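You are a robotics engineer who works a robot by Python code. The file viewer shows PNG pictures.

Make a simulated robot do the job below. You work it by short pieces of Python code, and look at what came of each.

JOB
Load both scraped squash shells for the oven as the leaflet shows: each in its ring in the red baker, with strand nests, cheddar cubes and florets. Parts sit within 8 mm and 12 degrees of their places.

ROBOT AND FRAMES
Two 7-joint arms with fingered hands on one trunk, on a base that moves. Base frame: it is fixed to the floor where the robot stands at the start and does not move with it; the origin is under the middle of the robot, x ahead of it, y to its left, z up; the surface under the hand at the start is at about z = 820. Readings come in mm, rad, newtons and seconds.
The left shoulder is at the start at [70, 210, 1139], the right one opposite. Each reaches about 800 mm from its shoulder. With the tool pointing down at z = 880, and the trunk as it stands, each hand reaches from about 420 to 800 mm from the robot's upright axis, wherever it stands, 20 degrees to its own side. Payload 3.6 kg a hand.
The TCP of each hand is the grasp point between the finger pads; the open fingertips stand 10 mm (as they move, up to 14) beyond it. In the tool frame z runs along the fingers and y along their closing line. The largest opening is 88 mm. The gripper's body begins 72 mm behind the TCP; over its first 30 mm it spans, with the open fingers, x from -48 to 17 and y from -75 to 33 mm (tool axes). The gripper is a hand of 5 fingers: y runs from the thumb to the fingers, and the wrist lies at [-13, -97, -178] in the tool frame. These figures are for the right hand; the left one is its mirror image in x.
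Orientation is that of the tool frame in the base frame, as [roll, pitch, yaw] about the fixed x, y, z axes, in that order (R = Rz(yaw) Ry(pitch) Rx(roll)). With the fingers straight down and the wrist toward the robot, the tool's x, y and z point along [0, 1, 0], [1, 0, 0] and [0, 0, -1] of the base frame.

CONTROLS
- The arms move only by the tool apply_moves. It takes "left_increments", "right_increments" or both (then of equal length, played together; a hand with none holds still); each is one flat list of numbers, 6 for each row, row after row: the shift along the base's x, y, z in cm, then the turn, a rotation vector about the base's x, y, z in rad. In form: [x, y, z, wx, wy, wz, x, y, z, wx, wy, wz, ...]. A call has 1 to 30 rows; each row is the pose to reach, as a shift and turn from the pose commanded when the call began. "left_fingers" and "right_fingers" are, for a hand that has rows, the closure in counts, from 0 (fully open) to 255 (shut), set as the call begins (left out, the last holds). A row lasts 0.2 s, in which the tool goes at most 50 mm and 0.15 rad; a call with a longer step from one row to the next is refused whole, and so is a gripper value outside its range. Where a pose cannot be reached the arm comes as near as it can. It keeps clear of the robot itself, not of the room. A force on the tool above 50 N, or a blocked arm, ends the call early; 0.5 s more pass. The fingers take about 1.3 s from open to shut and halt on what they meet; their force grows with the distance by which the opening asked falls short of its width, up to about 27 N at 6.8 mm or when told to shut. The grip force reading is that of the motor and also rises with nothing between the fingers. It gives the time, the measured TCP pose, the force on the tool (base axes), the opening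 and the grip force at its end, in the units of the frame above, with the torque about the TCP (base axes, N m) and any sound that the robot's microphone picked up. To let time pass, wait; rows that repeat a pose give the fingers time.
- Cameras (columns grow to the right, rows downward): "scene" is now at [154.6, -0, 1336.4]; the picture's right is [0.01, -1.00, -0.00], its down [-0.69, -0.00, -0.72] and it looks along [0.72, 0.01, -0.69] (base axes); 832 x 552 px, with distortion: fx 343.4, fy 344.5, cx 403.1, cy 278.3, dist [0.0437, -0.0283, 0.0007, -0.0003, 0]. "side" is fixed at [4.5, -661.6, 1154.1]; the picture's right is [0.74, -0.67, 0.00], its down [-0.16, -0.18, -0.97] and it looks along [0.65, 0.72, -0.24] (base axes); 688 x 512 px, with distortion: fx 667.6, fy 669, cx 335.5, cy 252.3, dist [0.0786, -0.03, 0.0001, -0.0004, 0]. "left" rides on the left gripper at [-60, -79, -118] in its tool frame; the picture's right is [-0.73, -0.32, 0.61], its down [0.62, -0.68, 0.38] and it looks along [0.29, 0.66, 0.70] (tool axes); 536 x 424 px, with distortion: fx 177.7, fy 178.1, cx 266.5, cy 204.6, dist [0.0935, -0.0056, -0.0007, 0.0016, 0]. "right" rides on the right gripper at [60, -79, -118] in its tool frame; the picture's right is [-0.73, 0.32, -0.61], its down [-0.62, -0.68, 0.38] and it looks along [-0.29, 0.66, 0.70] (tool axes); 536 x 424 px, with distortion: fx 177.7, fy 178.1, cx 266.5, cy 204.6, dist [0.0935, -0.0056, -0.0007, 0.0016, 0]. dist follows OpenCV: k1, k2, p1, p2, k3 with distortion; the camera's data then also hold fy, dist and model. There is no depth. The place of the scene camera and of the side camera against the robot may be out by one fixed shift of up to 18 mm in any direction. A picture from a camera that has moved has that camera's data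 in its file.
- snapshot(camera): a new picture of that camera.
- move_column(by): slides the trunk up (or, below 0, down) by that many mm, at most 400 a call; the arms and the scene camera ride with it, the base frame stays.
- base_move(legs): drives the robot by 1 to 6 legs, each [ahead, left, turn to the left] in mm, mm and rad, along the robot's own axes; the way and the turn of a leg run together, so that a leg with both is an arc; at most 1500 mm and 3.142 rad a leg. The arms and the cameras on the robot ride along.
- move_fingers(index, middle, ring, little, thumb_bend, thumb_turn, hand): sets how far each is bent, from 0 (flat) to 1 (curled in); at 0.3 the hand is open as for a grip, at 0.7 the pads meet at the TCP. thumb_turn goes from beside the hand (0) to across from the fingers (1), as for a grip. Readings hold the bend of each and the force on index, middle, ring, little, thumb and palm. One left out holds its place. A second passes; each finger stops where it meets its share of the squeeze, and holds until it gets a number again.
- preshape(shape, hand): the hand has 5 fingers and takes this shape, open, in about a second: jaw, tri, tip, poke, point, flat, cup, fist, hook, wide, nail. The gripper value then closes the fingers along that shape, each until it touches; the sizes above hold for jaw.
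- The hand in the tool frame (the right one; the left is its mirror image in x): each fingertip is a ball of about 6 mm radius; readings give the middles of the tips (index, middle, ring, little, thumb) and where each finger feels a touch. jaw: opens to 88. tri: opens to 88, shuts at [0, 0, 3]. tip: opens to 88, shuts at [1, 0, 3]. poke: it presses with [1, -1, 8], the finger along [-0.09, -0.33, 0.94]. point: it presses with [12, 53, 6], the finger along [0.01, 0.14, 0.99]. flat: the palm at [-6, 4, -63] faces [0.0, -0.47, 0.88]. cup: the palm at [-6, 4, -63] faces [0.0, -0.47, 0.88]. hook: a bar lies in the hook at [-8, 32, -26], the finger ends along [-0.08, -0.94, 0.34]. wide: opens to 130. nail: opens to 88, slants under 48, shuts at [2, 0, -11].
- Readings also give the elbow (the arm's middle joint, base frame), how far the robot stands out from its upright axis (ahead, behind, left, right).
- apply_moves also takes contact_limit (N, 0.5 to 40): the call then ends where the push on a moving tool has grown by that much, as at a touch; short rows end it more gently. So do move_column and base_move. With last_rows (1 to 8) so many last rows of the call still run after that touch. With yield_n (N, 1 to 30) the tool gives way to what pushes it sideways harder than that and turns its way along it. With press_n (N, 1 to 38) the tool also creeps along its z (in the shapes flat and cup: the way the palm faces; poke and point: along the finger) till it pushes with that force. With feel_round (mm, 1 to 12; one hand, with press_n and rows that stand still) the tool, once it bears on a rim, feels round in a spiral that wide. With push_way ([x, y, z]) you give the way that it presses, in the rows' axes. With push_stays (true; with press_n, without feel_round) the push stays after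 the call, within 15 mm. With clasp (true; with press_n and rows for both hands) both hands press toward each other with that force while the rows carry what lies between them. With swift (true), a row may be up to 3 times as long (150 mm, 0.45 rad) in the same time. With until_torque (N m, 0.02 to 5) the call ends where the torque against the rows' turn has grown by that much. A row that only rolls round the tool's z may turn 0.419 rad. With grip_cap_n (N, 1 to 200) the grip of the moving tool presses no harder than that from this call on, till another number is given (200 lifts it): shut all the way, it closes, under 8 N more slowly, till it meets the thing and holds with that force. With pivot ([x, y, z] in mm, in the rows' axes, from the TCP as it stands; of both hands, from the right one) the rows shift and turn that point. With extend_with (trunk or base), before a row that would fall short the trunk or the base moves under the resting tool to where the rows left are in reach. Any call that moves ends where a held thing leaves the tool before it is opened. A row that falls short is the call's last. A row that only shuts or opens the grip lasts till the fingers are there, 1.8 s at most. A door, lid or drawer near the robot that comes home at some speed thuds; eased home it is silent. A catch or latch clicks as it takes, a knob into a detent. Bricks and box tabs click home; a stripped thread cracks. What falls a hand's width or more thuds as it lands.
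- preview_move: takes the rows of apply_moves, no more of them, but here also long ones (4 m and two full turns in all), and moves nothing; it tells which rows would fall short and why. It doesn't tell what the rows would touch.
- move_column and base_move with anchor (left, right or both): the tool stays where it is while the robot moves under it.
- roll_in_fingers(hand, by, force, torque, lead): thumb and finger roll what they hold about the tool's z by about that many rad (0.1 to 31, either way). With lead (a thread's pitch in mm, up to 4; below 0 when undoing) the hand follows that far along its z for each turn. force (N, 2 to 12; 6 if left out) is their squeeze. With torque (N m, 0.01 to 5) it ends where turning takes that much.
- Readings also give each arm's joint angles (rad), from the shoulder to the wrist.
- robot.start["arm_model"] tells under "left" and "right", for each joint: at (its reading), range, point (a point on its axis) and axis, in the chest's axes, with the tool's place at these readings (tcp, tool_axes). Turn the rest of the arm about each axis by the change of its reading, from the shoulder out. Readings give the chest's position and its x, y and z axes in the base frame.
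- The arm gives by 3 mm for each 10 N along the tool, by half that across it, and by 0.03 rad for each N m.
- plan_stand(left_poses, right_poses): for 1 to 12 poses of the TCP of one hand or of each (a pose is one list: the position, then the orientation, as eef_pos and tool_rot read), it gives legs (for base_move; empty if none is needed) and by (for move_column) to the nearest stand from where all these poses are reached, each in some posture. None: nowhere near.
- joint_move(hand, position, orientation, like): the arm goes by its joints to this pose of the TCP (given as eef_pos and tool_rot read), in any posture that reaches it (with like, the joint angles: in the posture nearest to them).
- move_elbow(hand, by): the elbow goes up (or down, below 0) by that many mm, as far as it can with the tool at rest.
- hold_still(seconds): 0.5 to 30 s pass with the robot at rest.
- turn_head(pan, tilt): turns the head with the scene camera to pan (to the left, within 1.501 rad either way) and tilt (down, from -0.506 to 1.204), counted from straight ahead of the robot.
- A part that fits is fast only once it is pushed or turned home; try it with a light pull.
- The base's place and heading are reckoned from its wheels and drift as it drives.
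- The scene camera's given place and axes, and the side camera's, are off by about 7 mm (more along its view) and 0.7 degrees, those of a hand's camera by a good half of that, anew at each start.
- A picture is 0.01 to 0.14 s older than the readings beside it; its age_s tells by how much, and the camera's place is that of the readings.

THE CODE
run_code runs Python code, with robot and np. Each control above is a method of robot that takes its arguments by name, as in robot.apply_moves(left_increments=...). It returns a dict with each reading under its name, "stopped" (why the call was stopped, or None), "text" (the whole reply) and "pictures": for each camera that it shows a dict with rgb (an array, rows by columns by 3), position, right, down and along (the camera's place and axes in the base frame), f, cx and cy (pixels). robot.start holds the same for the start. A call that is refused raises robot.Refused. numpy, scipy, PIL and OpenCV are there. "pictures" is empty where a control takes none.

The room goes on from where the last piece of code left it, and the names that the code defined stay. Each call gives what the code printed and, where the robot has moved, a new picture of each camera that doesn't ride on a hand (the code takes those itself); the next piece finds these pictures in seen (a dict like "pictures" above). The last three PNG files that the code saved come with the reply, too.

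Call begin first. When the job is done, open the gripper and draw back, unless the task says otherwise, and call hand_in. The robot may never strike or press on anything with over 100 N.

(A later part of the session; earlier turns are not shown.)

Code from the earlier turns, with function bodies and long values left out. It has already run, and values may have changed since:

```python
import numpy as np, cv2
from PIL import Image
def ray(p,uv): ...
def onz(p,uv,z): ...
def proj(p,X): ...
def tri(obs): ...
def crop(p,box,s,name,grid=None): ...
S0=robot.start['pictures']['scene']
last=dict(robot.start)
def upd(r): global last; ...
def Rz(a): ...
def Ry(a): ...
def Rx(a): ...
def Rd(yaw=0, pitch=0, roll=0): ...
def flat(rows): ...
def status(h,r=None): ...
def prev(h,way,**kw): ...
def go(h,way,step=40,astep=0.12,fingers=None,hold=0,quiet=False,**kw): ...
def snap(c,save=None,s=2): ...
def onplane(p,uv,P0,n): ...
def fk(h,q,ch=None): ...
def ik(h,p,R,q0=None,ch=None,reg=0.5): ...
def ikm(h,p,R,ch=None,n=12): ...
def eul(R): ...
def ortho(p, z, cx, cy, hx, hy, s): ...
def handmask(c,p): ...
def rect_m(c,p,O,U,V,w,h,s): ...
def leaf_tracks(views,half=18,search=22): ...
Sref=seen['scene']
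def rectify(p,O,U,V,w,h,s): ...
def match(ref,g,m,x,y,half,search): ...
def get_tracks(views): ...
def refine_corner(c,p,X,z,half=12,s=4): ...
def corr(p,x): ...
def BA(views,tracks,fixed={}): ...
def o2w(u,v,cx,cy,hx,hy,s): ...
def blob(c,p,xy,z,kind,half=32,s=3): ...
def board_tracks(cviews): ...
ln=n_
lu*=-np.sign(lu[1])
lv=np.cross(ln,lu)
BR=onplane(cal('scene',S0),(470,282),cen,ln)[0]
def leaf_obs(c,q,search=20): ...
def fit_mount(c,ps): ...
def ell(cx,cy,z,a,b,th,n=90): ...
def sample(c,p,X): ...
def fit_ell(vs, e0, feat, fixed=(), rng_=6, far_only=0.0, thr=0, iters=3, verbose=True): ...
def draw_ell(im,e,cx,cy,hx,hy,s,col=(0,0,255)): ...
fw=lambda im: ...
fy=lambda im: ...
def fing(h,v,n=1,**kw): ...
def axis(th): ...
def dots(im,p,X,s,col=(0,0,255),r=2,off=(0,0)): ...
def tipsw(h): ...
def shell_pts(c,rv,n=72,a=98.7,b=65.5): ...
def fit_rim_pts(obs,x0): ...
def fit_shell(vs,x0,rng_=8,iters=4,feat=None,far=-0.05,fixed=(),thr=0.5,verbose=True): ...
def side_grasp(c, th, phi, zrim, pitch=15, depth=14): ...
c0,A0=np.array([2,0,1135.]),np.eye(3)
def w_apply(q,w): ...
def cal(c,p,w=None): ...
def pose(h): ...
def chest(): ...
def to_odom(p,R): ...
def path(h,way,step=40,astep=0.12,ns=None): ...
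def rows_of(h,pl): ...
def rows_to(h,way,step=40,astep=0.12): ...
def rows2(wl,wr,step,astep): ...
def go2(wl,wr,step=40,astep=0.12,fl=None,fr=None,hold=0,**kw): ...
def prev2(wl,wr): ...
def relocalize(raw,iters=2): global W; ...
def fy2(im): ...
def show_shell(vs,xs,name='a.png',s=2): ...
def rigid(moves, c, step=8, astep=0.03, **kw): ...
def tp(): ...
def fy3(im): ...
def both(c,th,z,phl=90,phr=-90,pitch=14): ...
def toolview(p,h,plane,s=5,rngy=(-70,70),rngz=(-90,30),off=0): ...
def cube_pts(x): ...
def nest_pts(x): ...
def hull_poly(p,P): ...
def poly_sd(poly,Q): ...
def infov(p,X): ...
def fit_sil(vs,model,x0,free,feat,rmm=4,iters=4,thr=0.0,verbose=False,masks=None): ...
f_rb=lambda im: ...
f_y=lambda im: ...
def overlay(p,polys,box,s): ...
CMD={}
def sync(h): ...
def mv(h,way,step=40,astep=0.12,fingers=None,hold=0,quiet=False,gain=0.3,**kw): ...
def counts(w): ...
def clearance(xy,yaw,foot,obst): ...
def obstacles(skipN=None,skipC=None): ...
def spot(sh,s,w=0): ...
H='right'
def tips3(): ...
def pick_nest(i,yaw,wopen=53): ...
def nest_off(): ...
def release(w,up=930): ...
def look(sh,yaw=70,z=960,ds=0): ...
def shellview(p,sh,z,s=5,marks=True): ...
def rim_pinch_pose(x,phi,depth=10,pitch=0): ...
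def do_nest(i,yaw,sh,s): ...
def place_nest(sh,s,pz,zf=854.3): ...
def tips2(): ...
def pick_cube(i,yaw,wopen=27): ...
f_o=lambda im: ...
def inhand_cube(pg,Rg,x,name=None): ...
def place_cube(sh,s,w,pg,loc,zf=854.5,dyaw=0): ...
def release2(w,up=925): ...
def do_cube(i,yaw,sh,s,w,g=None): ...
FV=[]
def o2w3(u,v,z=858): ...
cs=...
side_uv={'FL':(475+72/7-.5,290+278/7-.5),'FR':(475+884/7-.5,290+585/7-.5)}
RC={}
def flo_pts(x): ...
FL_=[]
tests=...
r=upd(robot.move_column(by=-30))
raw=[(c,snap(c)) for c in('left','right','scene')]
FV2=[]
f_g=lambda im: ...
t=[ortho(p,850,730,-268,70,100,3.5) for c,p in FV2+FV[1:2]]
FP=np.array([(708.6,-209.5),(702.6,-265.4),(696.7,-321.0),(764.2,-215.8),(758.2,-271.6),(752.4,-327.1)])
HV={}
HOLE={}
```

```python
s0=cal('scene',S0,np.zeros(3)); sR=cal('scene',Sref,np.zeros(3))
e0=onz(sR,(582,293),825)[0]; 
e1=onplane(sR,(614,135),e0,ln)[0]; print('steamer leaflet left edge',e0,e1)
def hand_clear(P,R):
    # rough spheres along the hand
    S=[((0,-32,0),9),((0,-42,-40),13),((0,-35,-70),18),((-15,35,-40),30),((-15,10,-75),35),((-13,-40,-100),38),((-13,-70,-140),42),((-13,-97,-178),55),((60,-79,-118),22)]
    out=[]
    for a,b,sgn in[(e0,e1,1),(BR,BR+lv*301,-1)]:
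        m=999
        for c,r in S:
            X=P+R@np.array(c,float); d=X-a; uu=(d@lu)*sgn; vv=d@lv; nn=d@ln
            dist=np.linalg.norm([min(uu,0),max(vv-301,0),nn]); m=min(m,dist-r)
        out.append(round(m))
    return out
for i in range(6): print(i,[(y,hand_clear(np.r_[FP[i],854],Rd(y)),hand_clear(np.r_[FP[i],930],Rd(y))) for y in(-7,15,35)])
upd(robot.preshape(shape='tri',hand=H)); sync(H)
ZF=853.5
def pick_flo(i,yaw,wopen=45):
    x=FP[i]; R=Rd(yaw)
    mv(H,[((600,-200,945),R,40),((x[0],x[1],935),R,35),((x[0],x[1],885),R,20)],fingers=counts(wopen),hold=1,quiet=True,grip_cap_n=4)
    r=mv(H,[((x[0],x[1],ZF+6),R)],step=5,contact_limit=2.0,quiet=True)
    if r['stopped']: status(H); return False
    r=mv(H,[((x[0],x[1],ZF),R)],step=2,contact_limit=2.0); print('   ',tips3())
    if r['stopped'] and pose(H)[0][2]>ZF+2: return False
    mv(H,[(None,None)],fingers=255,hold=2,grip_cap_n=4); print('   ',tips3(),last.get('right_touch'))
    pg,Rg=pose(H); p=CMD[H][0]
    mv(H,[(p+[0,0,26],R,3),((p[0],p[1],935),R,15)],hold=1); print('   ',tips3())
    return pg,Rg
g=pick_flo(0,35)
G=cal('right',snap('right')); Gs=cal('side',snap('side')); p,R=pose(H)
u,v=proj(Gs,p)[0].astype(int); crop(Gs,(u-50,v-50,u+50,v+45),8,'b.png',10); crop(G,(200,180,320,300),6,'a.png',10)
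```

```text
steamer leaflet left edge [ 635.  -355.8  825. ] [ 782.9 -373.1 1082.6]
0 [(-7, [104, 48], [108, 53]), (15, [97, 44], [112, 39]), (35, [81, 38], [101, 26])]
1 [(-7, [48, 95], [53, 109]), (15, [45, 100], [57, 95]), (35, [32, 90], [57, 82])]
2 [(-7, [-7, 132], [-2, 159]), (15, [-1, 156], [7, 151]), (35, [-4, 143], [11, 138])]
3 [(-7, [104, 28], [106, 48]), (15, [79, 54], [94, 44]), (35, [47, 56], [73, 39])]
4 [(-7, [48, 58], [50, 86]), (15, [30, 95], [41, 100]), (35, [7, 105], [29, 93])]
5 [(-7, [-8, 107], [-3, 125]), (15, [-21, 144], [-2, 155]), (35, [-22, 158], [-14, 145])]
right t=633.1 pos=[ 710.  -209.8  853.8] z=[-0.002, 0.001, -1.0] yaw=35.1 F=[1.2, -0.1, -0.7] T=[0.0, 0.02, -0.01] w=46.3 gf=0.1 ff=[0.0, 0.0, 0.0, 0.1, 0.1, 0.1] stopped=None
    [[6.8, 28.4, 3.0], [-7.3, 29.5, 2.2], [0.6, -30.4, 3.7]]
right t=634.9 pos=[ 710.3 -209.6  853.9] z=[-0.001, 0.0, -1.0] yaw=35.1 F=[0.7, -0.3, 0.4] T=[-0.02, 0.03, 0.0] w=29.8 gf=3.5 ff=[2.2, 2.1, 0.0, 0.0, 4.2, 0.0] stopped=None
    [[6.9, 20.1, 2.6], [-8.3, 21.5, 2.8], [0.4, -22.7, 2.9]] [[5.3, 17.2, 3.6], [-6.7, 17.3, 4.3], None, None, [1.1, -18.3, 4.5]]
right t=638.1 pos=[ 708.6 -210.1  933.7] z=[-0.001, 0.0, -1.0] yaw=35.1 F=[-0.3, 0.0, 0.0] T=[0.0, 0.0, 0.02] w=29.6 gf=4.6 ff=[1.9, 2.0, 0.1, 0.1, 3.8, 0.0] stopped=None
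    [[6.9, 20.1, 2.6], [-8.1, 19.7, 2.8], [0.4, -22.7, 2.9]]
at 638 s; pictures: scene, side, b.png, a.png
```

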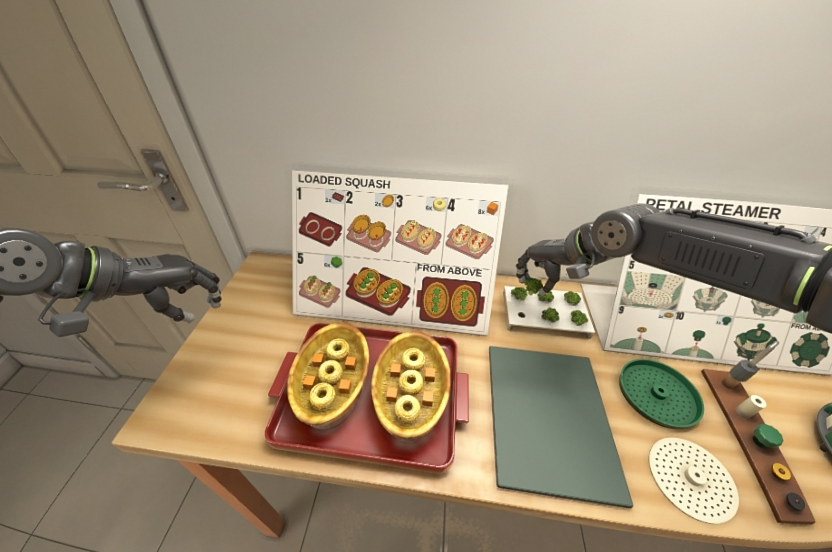

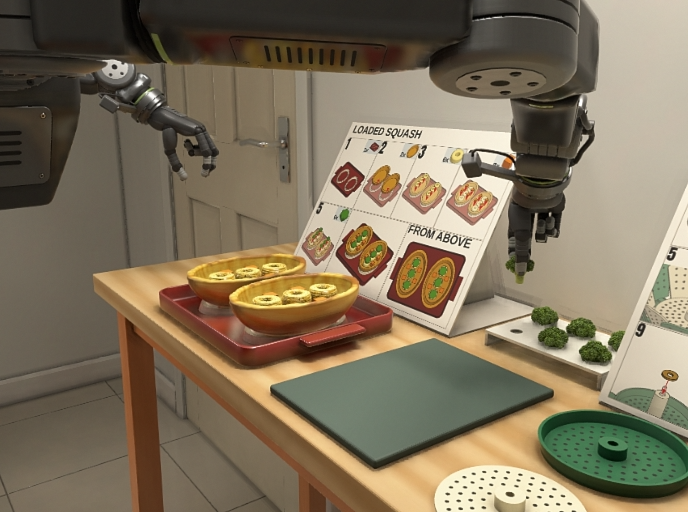

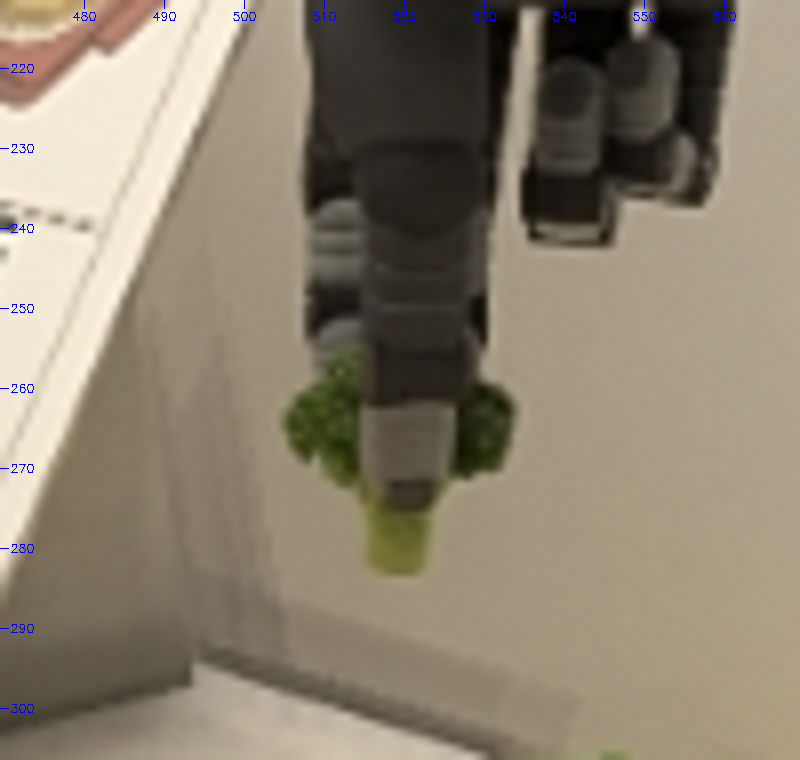

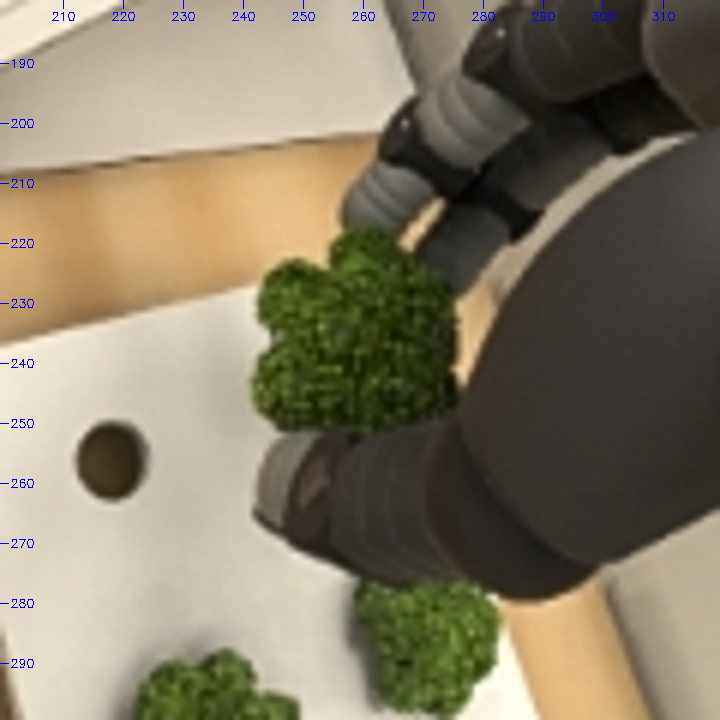

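```python
def flo_off():
    t=np.array(tips3()); return np.array([(t[:2,0].mean()*2+t[2,0])/3,(t[:2,1].mean()+1.1+t[2,1])/2,0])
def hover_flo(sh,s,yaw=78):
    R=Rd(yaw); off=R@flo_off(); xy=HOLE[sh,s]-off[:2]
    mv(H,[((610,-190,945),Rd(35),30),((xy[0],xy[1],940),R,30),((xy[0],xy[1],905),R,10)],hold=2)
    print('off',flo_off(),'err',pose(H)[0][:2]-xy,tips3())
    return xy,R
def flo_check(sh,s,name):
    p,R=pose(H); tip=p+R@(flo_off()+[0,0,22]); ims=[]
    for c,half in(('side',32),('scene',22),('left',20)):
        q=cal(c,snap(c)); u,v=proj(q,tip)[0].astype(int); box=(u-half,v-half,u+half,v+half); sc=480/(2*half)
        im=np.array(Image.fromarray(q['rgb']).crop(box).resize((480,480),Image.BICUBIC)).copy()
        dots(im,q,ell(*HOLE[sh,s],875,7.5,7.5,0,24)[0],sc,(255,0,0),1,box[:2]); dots(im,q,ell(*tip,5,5,0,16)[0],sc,(0,0,255),1,box[:2]); ims.append(im)
    im=np.hstack(ims)
    if name: Image.fromarray(im).save(name)
    return im
xy,R=hover_flo('L',45.6)
flo_check('L',45.6,'a.png');
```

```text
right t=643.1 pos=[598.9 163.3 904.2] z=[0.0, -0.003, -1.0] yaw=78.0 F=[-0.4, 0.2, 0.2] T=[0.01, 0.01, 0.01] w=28.9 gf=4.3 ff=[1.8, 1.9, 0.0, 0.0, 3.5, 0.0] stopped=None
off [-0.2 -0.7  0. ] err [0.6 0.5] [[6.9, 20.1, 2.6], [-7.9, 20.3, 3.7], [0.4, -22.7, 2.9]]
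at 643 s; pictures: scene, side, a.png
```

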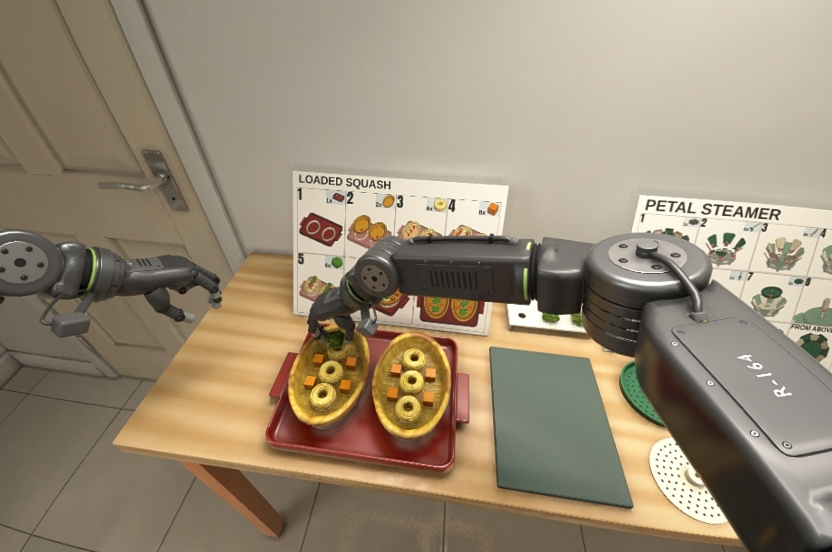

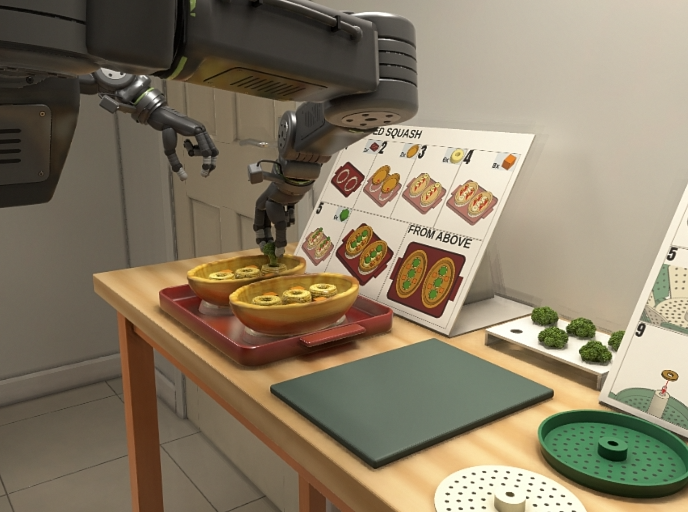

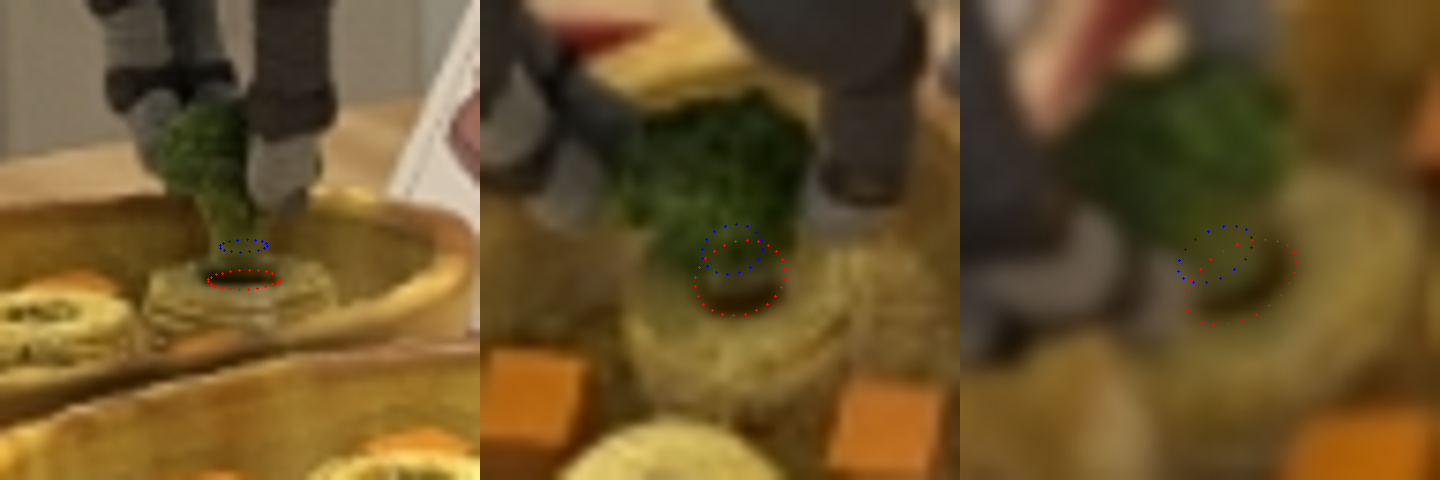

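```python
def insert_flo(xy,R,pg):
    zt=875.3+(pg[2]-842)
    r=mv(H,[((xy[0],xy[1],zt-4),R)],step=1.5,contact_limit=1.4); z=pose(H)[0][2]; print('   ',tips3(),'z rel',round(z-zt,1),'xy err',pose(H)[0][:2]-xy)
    return z-zt<2.5
ok=insert_flo(xy,R,g[0])
a=flo_check('L',45.6,None)
if ok:
    release2(40,940)
    b=flo_check('L',45.6,None)
    v3=look('L',60,980,-10); Image.fromarray(shellview(v3,'L',884,4)).save('b.png')
Image.fromarray(a).save('a.png')
crop(snap('side'),(170,220,380,350),5,'c.png')
```

```text
right t=646.4 pos=[597.8 163.9 888.8] z=[0.001, -0.002, -1.0] yaw=78.0 F=[0.0, 0.2, 0.7] T=[0.03, 0.02, 0.02] w=29.0 gf=3.9 ff=[1.8, 2.1, 0.1, 0.0, 3.7, 0.0] stopped=stopped in row 14 (right hand): the force on the tool changed by as much as was asked; the commanded pose now lies on the row's line, as far along as the tool got
    [[6.8, 20.1, 4.0], [-8.2, 19.6, 3.0], [0.4, -22.7, 2.9]] z rel 1.6 xy err [-0.5  1.1]
right t=648.0 pos=[597.8 163.9 888.7] z=[0.001, -0.002, -1.0] yaw=78.0 F=[0.0, -0.5, -0.2] T=[-0.02, 0.03, -0.02] w=40.4 gf=0.0 ff=[0.0, 0.0, 0.0, 0.0, 0.1, 0.0] stopped=None
    [[7.7, 25.8, 3.9], [0.3, -27.4, 3.1]]
at 651 s; pictures: scene, side, b.png, a.png, c.png
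```

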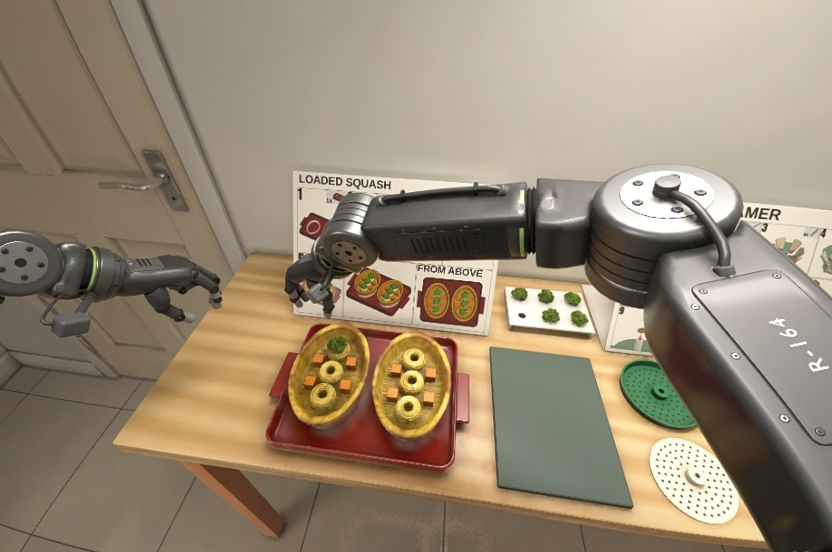

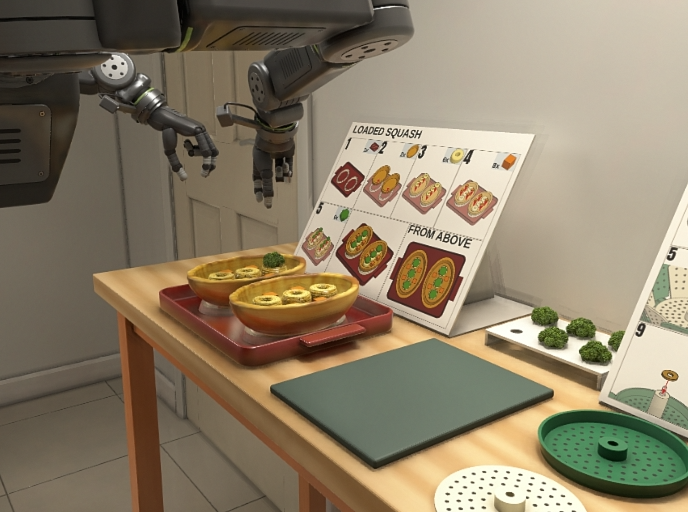

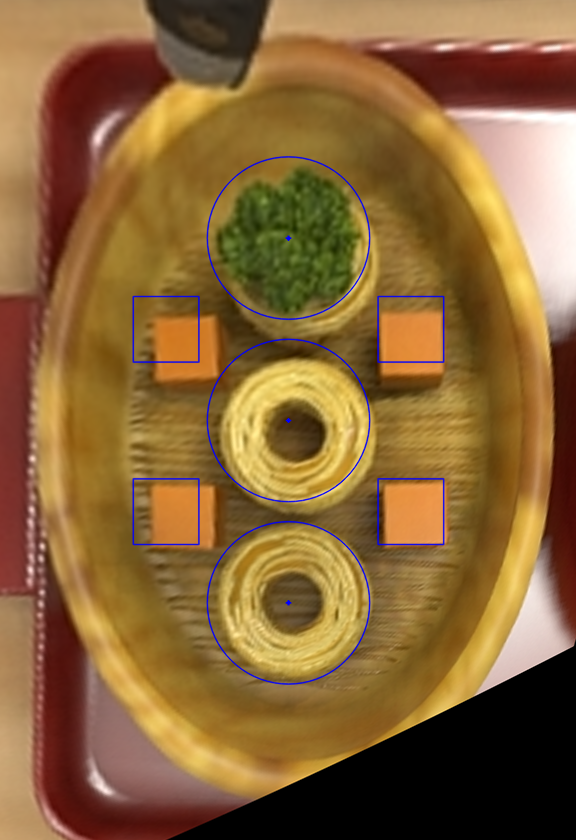

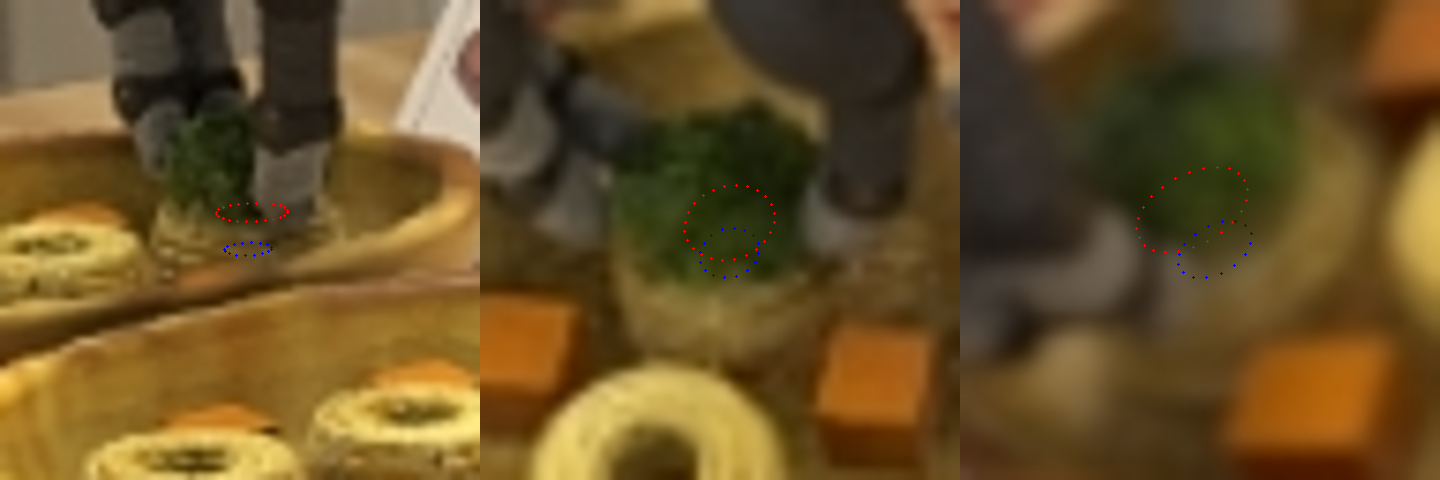

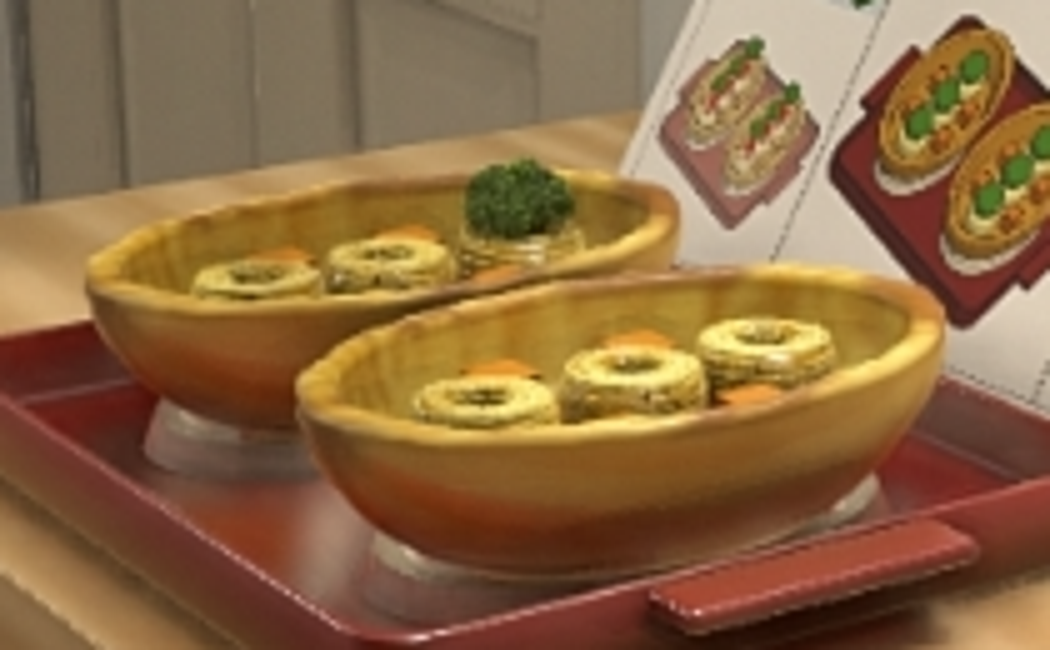

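```python
FCH=[]
def do_flo(i,yaw,sh,s):
    print('--- floret',i,hand_clear(np.r_[FP[i],854],Rd(yaw)))
    g=pick_flo(i,yaw); t=np.array(tips3())
    if not g or not 39<t[:2,1].mean()-t[2,1]<47: print('pick problem'); return False
    xy,R=hover_flo(sh,s); FCH.append(flo_check(sh,s,None)[:,:960])
    if not insert_flo(xy,R,g[0]): print('insert problem'); return False
    release2(40,940); return True
ok=do_flo(1,33,'L',0) and do_flo(3,12,'L',-45.6) and do_flo(4,5,'R',45.6)
if FCH: Image.fromarray(cv2.resize(np.vstack(FCH),None,fx=.75,fy=.75)).save('a.png')
crop(snap('side'),(170,220,380,350),5,'c.png')
```

```text
--- floret 1 [34, 91]
right t=658.4 pos=[ 702.1 -267.6  854.6] z=[-0.002, -0.006, -1.0] yaw=33.3 F=[-0.3, 0.4, 0.2] T=[-0.01, 0.01, 0.0] w=44.8 gf=0.1 ff=[0.0, 0.0, 0.0, 0.0, 0.0, 0.0] stopped=None
    [[8.8, 29.5, 4.0], [-8.4, 28.9, 2.4], [0.2, -28.6, 2.6]]
right t=660.2 pos=[ 702.3 -267.4  854.5] z=[-0.002, -0.006, -1.0] yaw=33.3 F=[0.5, -0.5, 1.8] T=[-0.01, 0.04, -0.02] w=29.0 gf=3.8 ff=[2.8, 1.7, 0.0, 0.0, 4.5, 0.0] stopped=None
    [[6.9, 19.8, 3.1], [-8.2, 19.4, 3.3], [0.4, -21.8, 2.1]] [[7.5, 15.4, 4.4], [-5.2, 15.7, 3.9], None, None, [1.2, -17.7, 3.4]]
right t=663.4 pos=[ 702.5 -265.4  934.9] z=[-0.001, 0.002, -1.0] yaw=32.7 F=[1.4, 0.2, 0.5] T=[-0.01, 0.02, 0.02] w=29.0 gf=4.1 ff=[2.4, 1.4, 0.1, 0.1, 3.9, 0.0] stopped=None
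    [[8.4, 20.0, 3.1], [-8.2, 19.4, 3.3], [0.4, -21.8, 2.1]]
right t=669.2 pos=[552.  168.8 904.5] z=[0.004, 0.002, -1.0] yaw=78.1 F=[0.1, 0.0, 0.5] T=[-0.01, 0.01, 0.01] w=29.0 gf=4.4 ff=[2.3, 1.3, 0.0, 0.1, 3.7, 0.1] stopped=None
off [ 0.2 -0.5  0. ] err [-0.5  0.3] [[8.4, 20.0, 3.1], [-8.2, 19.4, 3.3], [0.4, -21.8, 2.1]]
right t=672.4 pos=[552.4 169.4 890.4] z=[0.004, 0.002, -1.0] yaw=78.1 F=[0.6, -0.1, 0.4] T=[-0.01, 0.0, 0.01] w=29.0 gf=3.9 ff=[2.5, 1.4, 0.1, 0.0, 4.0, 0.0] stopped=stopped in row 14 (right hand): the force on the tool changed by as much as was asked; the commanded pose now lies on the row's line, as far along as the tool got
    [[8.4, 20.0, 3.1], [-8.2, 19.4, 3.3], [0.4, -21.8, 2.1]] z rel 2.6 xy err [-0.1  0.9]
insert problem
at 672 s; pictures: scene, side, a.png, c.png
```

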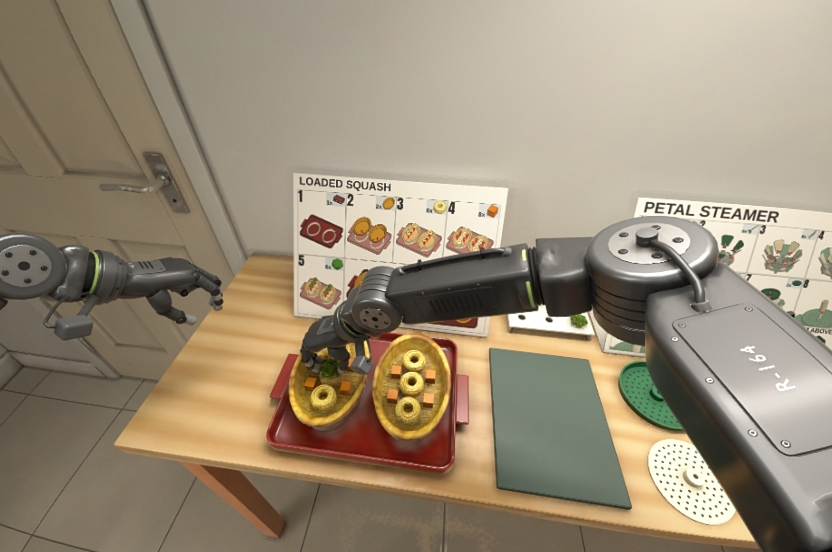

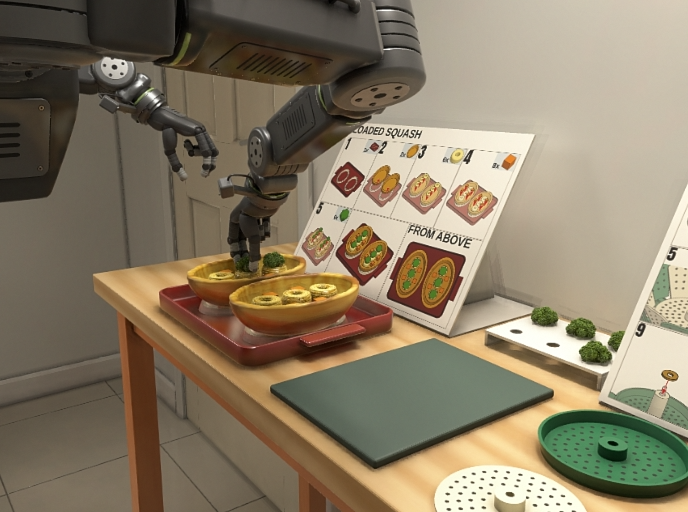

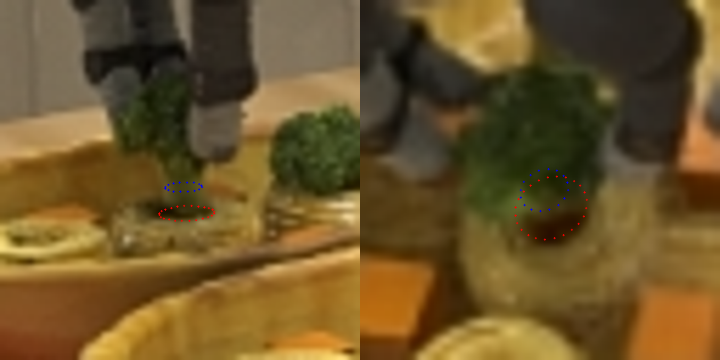

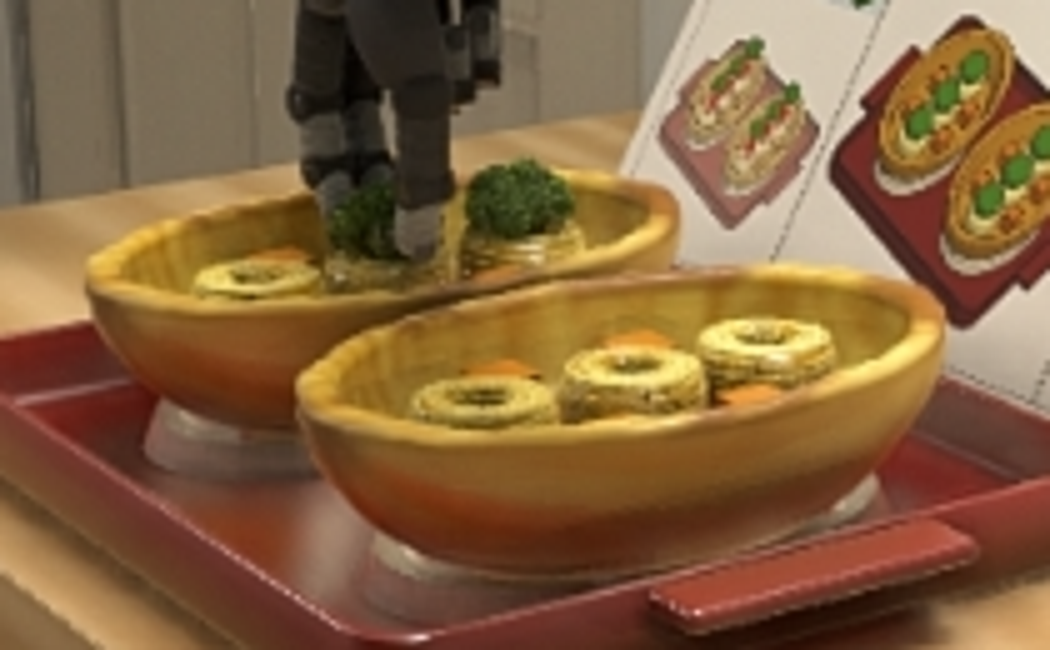

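```python
release2(40,940)
ZF=853.0
def insert_flo(xy,R,pg):
    zt=875.3+(pg[2]-842)
    r=mv(H,[((xy[0],xy[1],zt-3),R)],step=1.5,contact_limit=1.4); z=pose(H)[0][2]; print('   ',tips3(),'z rel',round(z-zt,1),'xy err',pose(H)[0][:2]-xy)
    return z-zt<4
FCH=[]
ok=do_flo(3,12,'L',-45.6) and do_flo(4,5,'R',45.6)
if FCH: Image.fromarray(cv2.resize(np.vstack(FCH),None,fx=.75,fy=.75)).save('a.png')
crop(snap('side'),(170,220,380,350),5,'c.png')
```

```text
right t=674.0 pos=[552.9 170.6 889.3] z=[0.004, 0.002, -1.0] yaw=78.1 F=[-0.1, 0.5, 0.2] T=[0.0, -0.03, 0.01] w=39.9 gf=0.1 ff=[0.0, 0.1, 0.0, 0.0, 0.0, 0.0] stopped=None
    [[7.6, 25.7, 2.7], [0.4, -26.7, 2.7]]
--- floret 3 [84, 51]
right t=683.0 pos=[ 764.5 -216.5  851.9] z=[-0.0, 0.003, -1.0] yaw=12.0 F=[-0.5, -0.1, -0.1] T=[-0.06, -0.01, -0.02] w=43.9 gf=0.1 ff=[0.0, 0.1, 0.1, 0.1, 0.1, 0.1] stopped=None
    [[8.8, 28.2, 2.7], [-7.0, 28.5, 3.7], [0.1, -28.7, 3.2]]
right t=684.6 pos=[ 764.4 -216.5  851.8] z=[-0.0, 0.003, -1.0] yaw=12.0 F=[0.0, 0.9, 0.3] T=[-0.02, -0.01, -0.02] w=30.3 gf=3.4 ff=[1.5, 2.2, 0.1, 0.1, 3.4, 0.1] stopped=None
    [[7.0, 20.5, 3.0], [-7.2, 20.9, 3.4], [-0.1, -23.4, 1.6]] [[5.1, 16.2, 4.9], [-6.4, 17.2, 4.2], None, None, [-0.9, -17.3, 3.8]]
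right t=687.8 pos=[ 763.7 -218.3  934.7] z=[-0.003, -0.006, -1.0] yaw=11.9 F=[0.9, 0.6, 0.9] T=[-0.01, 0.02, -0.03] w=28.4 gf=3.5 ff=[1.3, 1.7, 0.0, 0.0, 3.2, 0.1] stopped=None
    [[8.2, 20.7, 4.4], [-7.7, 21.2, 3.1], [-0.1, -23.1, 2.9]]
right t=692.8 pos=[508.4 175.2 907. ] z=[-0.002, 0.001, -1.0] yaw=77.6 F=[0.2, 1.2, 0.5] T=[0.02, 0.0, -0.01] w=29.6 gf=3.5 ff=[1.7, 2.0, 0.0, 0.0, 3.4, 0.1] stopped=None
off [ 0.1 -0.8  0. ] err [1.1 1.1] [[7.1, 19.9, 3.9], [-6.8, 21.0, 3.1], [-0.1, -23.1, 2.9]]
right t=696.2 pos=[508.  173.7 887.1] z=[-0.002, 0.002, -1.0] yaw=78.0 F=[-0.5, 0.7, 0.4] T=[0.05, 0.01, -0.01] w=30.0 gf=3.3 ff=[1.9, 2.2, 0.0, 0.0, 3.5, 0.0] stopped=stopped in row 14 (right hand): the force on the tool changed by as much as was asked; the commanded pose now lies on the row's line, as far along as the tool got
    [[7.1, 19.9, 3.9], [-6.8, 21.0, 3.1], [-0.3, -22.8, 1.8]] z rel 2.0 xy err [ 0.7 -0.4]
right t=697.8 pos=[508.1 173.7 887. ] z=[-0.002, 0.002, -1.0] yaw=78.0 F=[0.6, 0.3, 0.1] T=[-0.01, 0.02, 0.01] w=40.0 gf=0.1 ff=[0.1, 0.0, 0.0, 0.0, 0.1, 0.0] stopped=None
    [[6.6, 26.4, 3.6], [0.7, -27.4, 3.3]]
--- floret 4 [40, 78]
right t=707.7 pos=[ 758.2 -270.5  854. ] z=[-0.001, -0.001, -1.0] yaw=5.0 F=[-0.2, 0.6, -0.3] T=[0.0, 0.03, 0.0] w=45.5 gf=0.1 ff=[0.0, 0.0, 0.0, 0.0, 0.0, 0.1] stopped=None
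    [[6.9, 28.8, 4.1], [-7.2, 29.7, 2.7], [-0.2, -29.4, 3.6]]
right t=709.4 pos=[ 758.3 -270.6  854.2] z=[-0.001, -0.001, -1.0] yaw=5.0 F=[0.3, 0.6, 0.9] T=[0.02, -0.05, -0.03] w=29.6 gf=3.7 ff=[1.8, 1.7, 0.1, 0.1, 3.6, 0.0] stopped=None
    [[8.4, 18.4, 2.2], [-6.4, 21.4, 3.0], [0.6, -22.4, 2.8]] [[6.7, 15.5, 3.3], [-7.1, 16.2, 4.1], None, None, [-1.0, -18.4, 4.0]]
right t=712.6 pos=[ 757.8 -270.4  935. ] z=[0.002, -0.001, -1.0] yaw=5.0 F=[0.7, 0.2, 0.2] T=[-0.01, -0.03, 0.01] w=29.6 gf=4.0 ff=[2.0, 1.5, 0.0, 0.0, 3.5, 0.1] stopped=None
    [[8.4, 18.4, 2.2], [-7.8, 19.2, 3.4], [0.6, -22.4, 2.8]]
right t=717.1 pos=[579.3  22.9 904.8] z=[-0.002, -0.0, -1.0] yaw=78.1 F=[0.9, -0.1, 0.3] T=[0.0, -0.01, 0.0] w=29.9 gf=4.2 ff=[1.8, 2.1, 0.1, 0.0, 3.6, 0.0] stopped=None
off [ 0.  -0.8  0. ] err [ 0.2 -0. ] [[7.9, 19.0, 3.0], [-6.6, 21.4, 3.0], [-1.2, -22.8, 3.5]]
right t=720.4 pos=[578.7  23.3 888.2] z=[-0.002, -0.0, -1.0] yaw=78.1 F=[-0.2, -0.1, 0.0] T=[0.0, -0.01, 0.0] w=29.6 gf=3.7 ff=[1.6, 2.2, 0.1, 0.0, 3.7, 0.1] stopped=stopped in row 14 (right hand): the force on the tool changed by as much as was asked; the commanded pose now lies on the row's line, as far along as the tool got
    [[7.9, 19.0, 3.0], [-6.6, 21.4, 3.0], [-1.6, -23.6, 2.3]] z rel 0.7 xy err [-0.4  0.4]
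right t=722.2 pos=[578.6  23.3 888.3] z=[-0.002, -0.0, -1.0] yaw=78.1 F=[-0.1, -0.4, -1.1] T=[0.01, 0.0, 0.03] w=40.7 gf=0.0 ff=[0.0, 0.0, 0.0, 0.0, 0.0, 0.1] stopped=None
    [[8.2, 26.0, 2.4], [-1.4, -27.4, 3.1]]
at 724 s; pictures: scene, side, a.png, c.png
```

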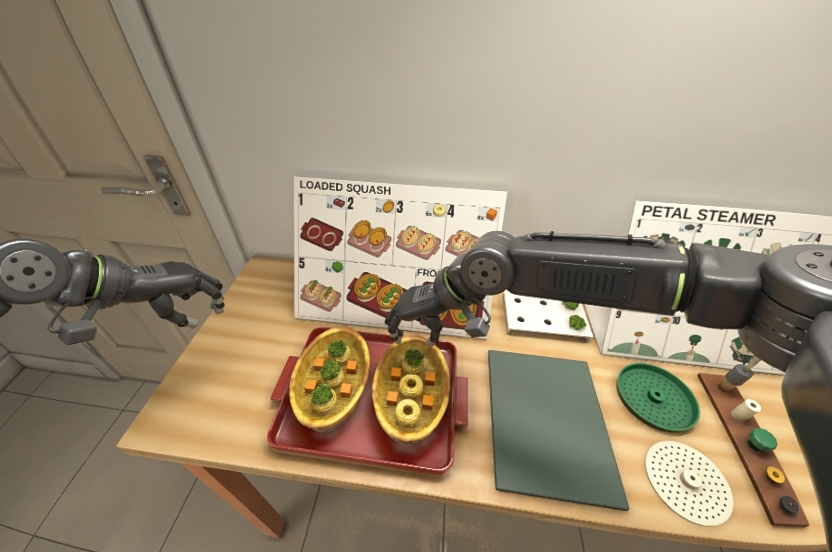

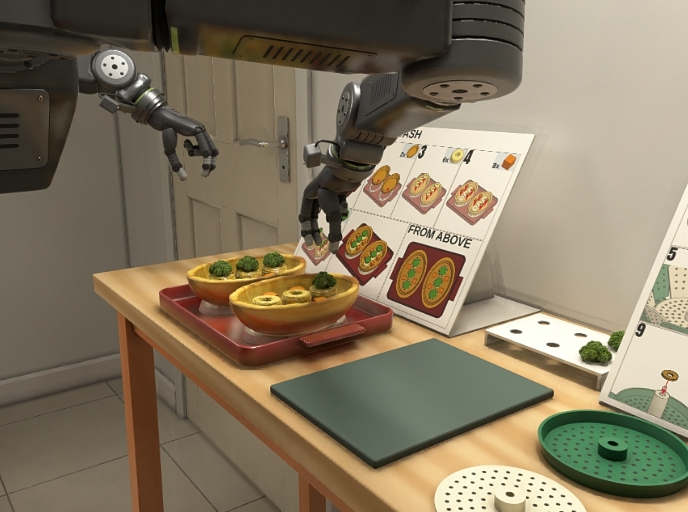

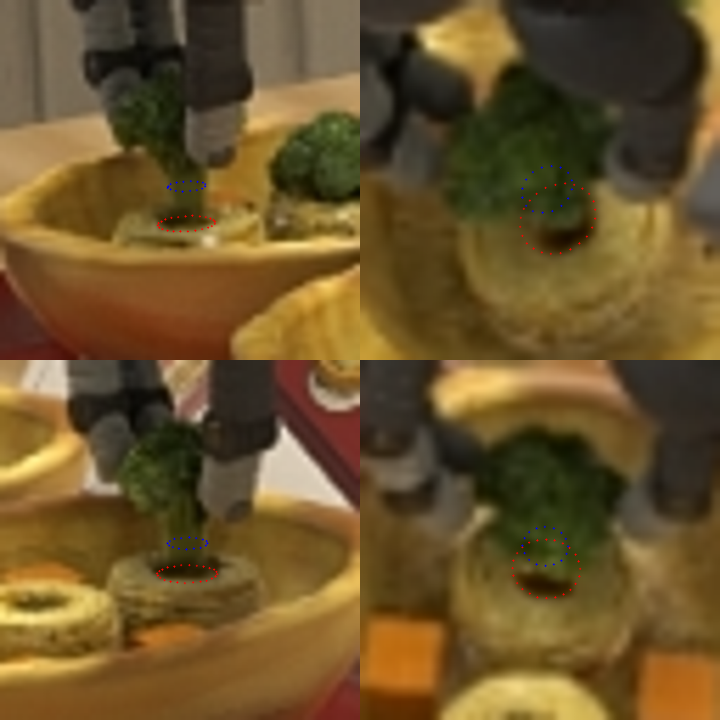

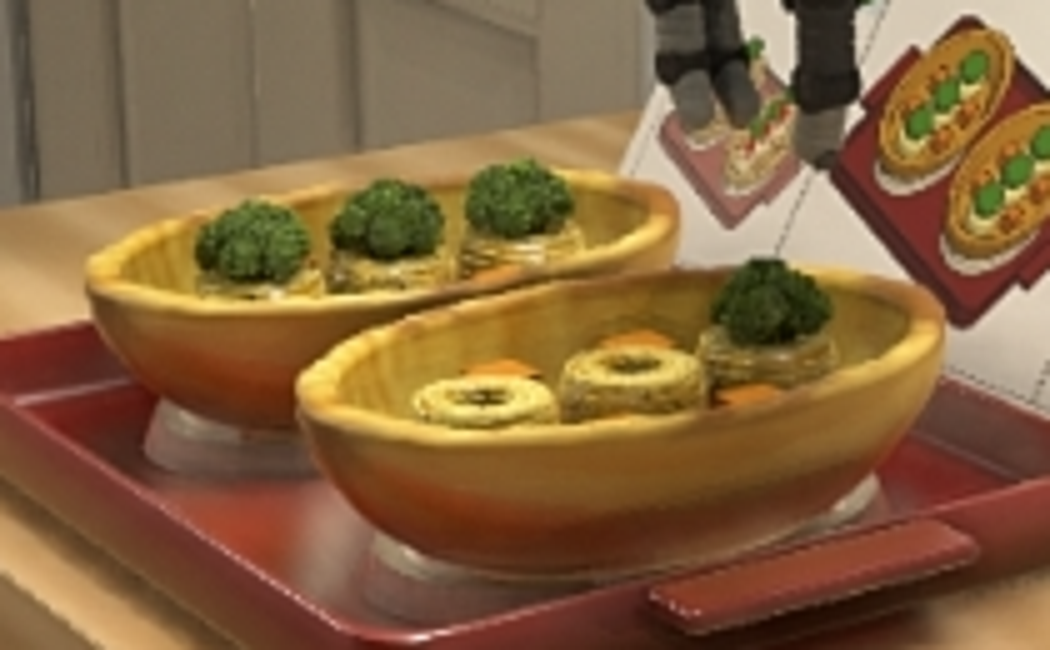

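```python
mv(H,[((600,-190,960),Rd(20,0,-8))],step=35,quiet=True)
upd(robot.preshape(shape='tip',hand=H)); sync(H)
Rt=Rd(0,0,-18); print(Rt*100)
def tcp_for(c,R,zt=3): return np.array(c,float)-R[:,2]*zt
T=tcp_for(np.r_[FP[2],849.7],Rt)
r=prev(H,[(T+[0,35,80],Rt),(T+[0,0,40],None),(T,None),(tcp_for(np.r_[FP[5],849.7],Rt),None)])
mv(H,[(T+[4,35,75],Rt)],step=25,fingers=counts(46),hold=1,grip_cap_n=4)
r=mv(H,[(T+[0,0,40],Rt)],step=6,contact_limit=2); print(last['right_joint angles'],last['right_elbow'])
sc_=cal('scene',snap('scene')); im=np.array(Image.fromarray(sc_['rgb']).crop((500,170,700,380)).resize((1000,1050),Image.BICUBIC)).copy()
dots(im,sc_,[e0+(e1-e0)*t for t in np.linspace(0,1,20)],5,(0,0,255),2,(500,170)); Image.fromarray(im).save('a.png')
```

```text
[[  0.  100.    0. ]
 [ 95.1   0.  -30.9]
 [-30.9   0.  -95.1]]
every row is in reach
right fingertips at the last pose, as now bent (base frame): [[800.0, -324.0, 850.0], [749.0, -319.0, 890.0], [746.0, -330.0, 903.0], [745.0, -338.0, 911.0], [702.0, -325.0, 851.0]]
right t=729.8 pos=[ 700.3 -286.3  926.3] z=[-0.003, -0.31, -0.951] yaw=0.1 F=[0.3, -0.6, 0.5] T=[-0.04, 0.0, -0.01] w=46.6 gf=0.1 ff=[0.0, 0.0, 0.0, 0.1, 0.0, 0.1] stopped=None
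right t=732.3 pos=[ 698.  -320.6  892. ] z=[-0.001, -0.31, -0.951] yaw=0.1 F=[-0.1, 0.9, 0.7] T=[0.0, -0.03, -0.01] w=46.6 gf=0.0 ff=[0.1, 0.0, 0.0, 0.0, 0.1, 0.0] stopped=None
[1.436, 0.911, -1.881, 1.477, 0.744, -0.876, 0.918] [363.2, -401.1, 1189.3]
at 732 s; pictures: scene, side, a.png
```

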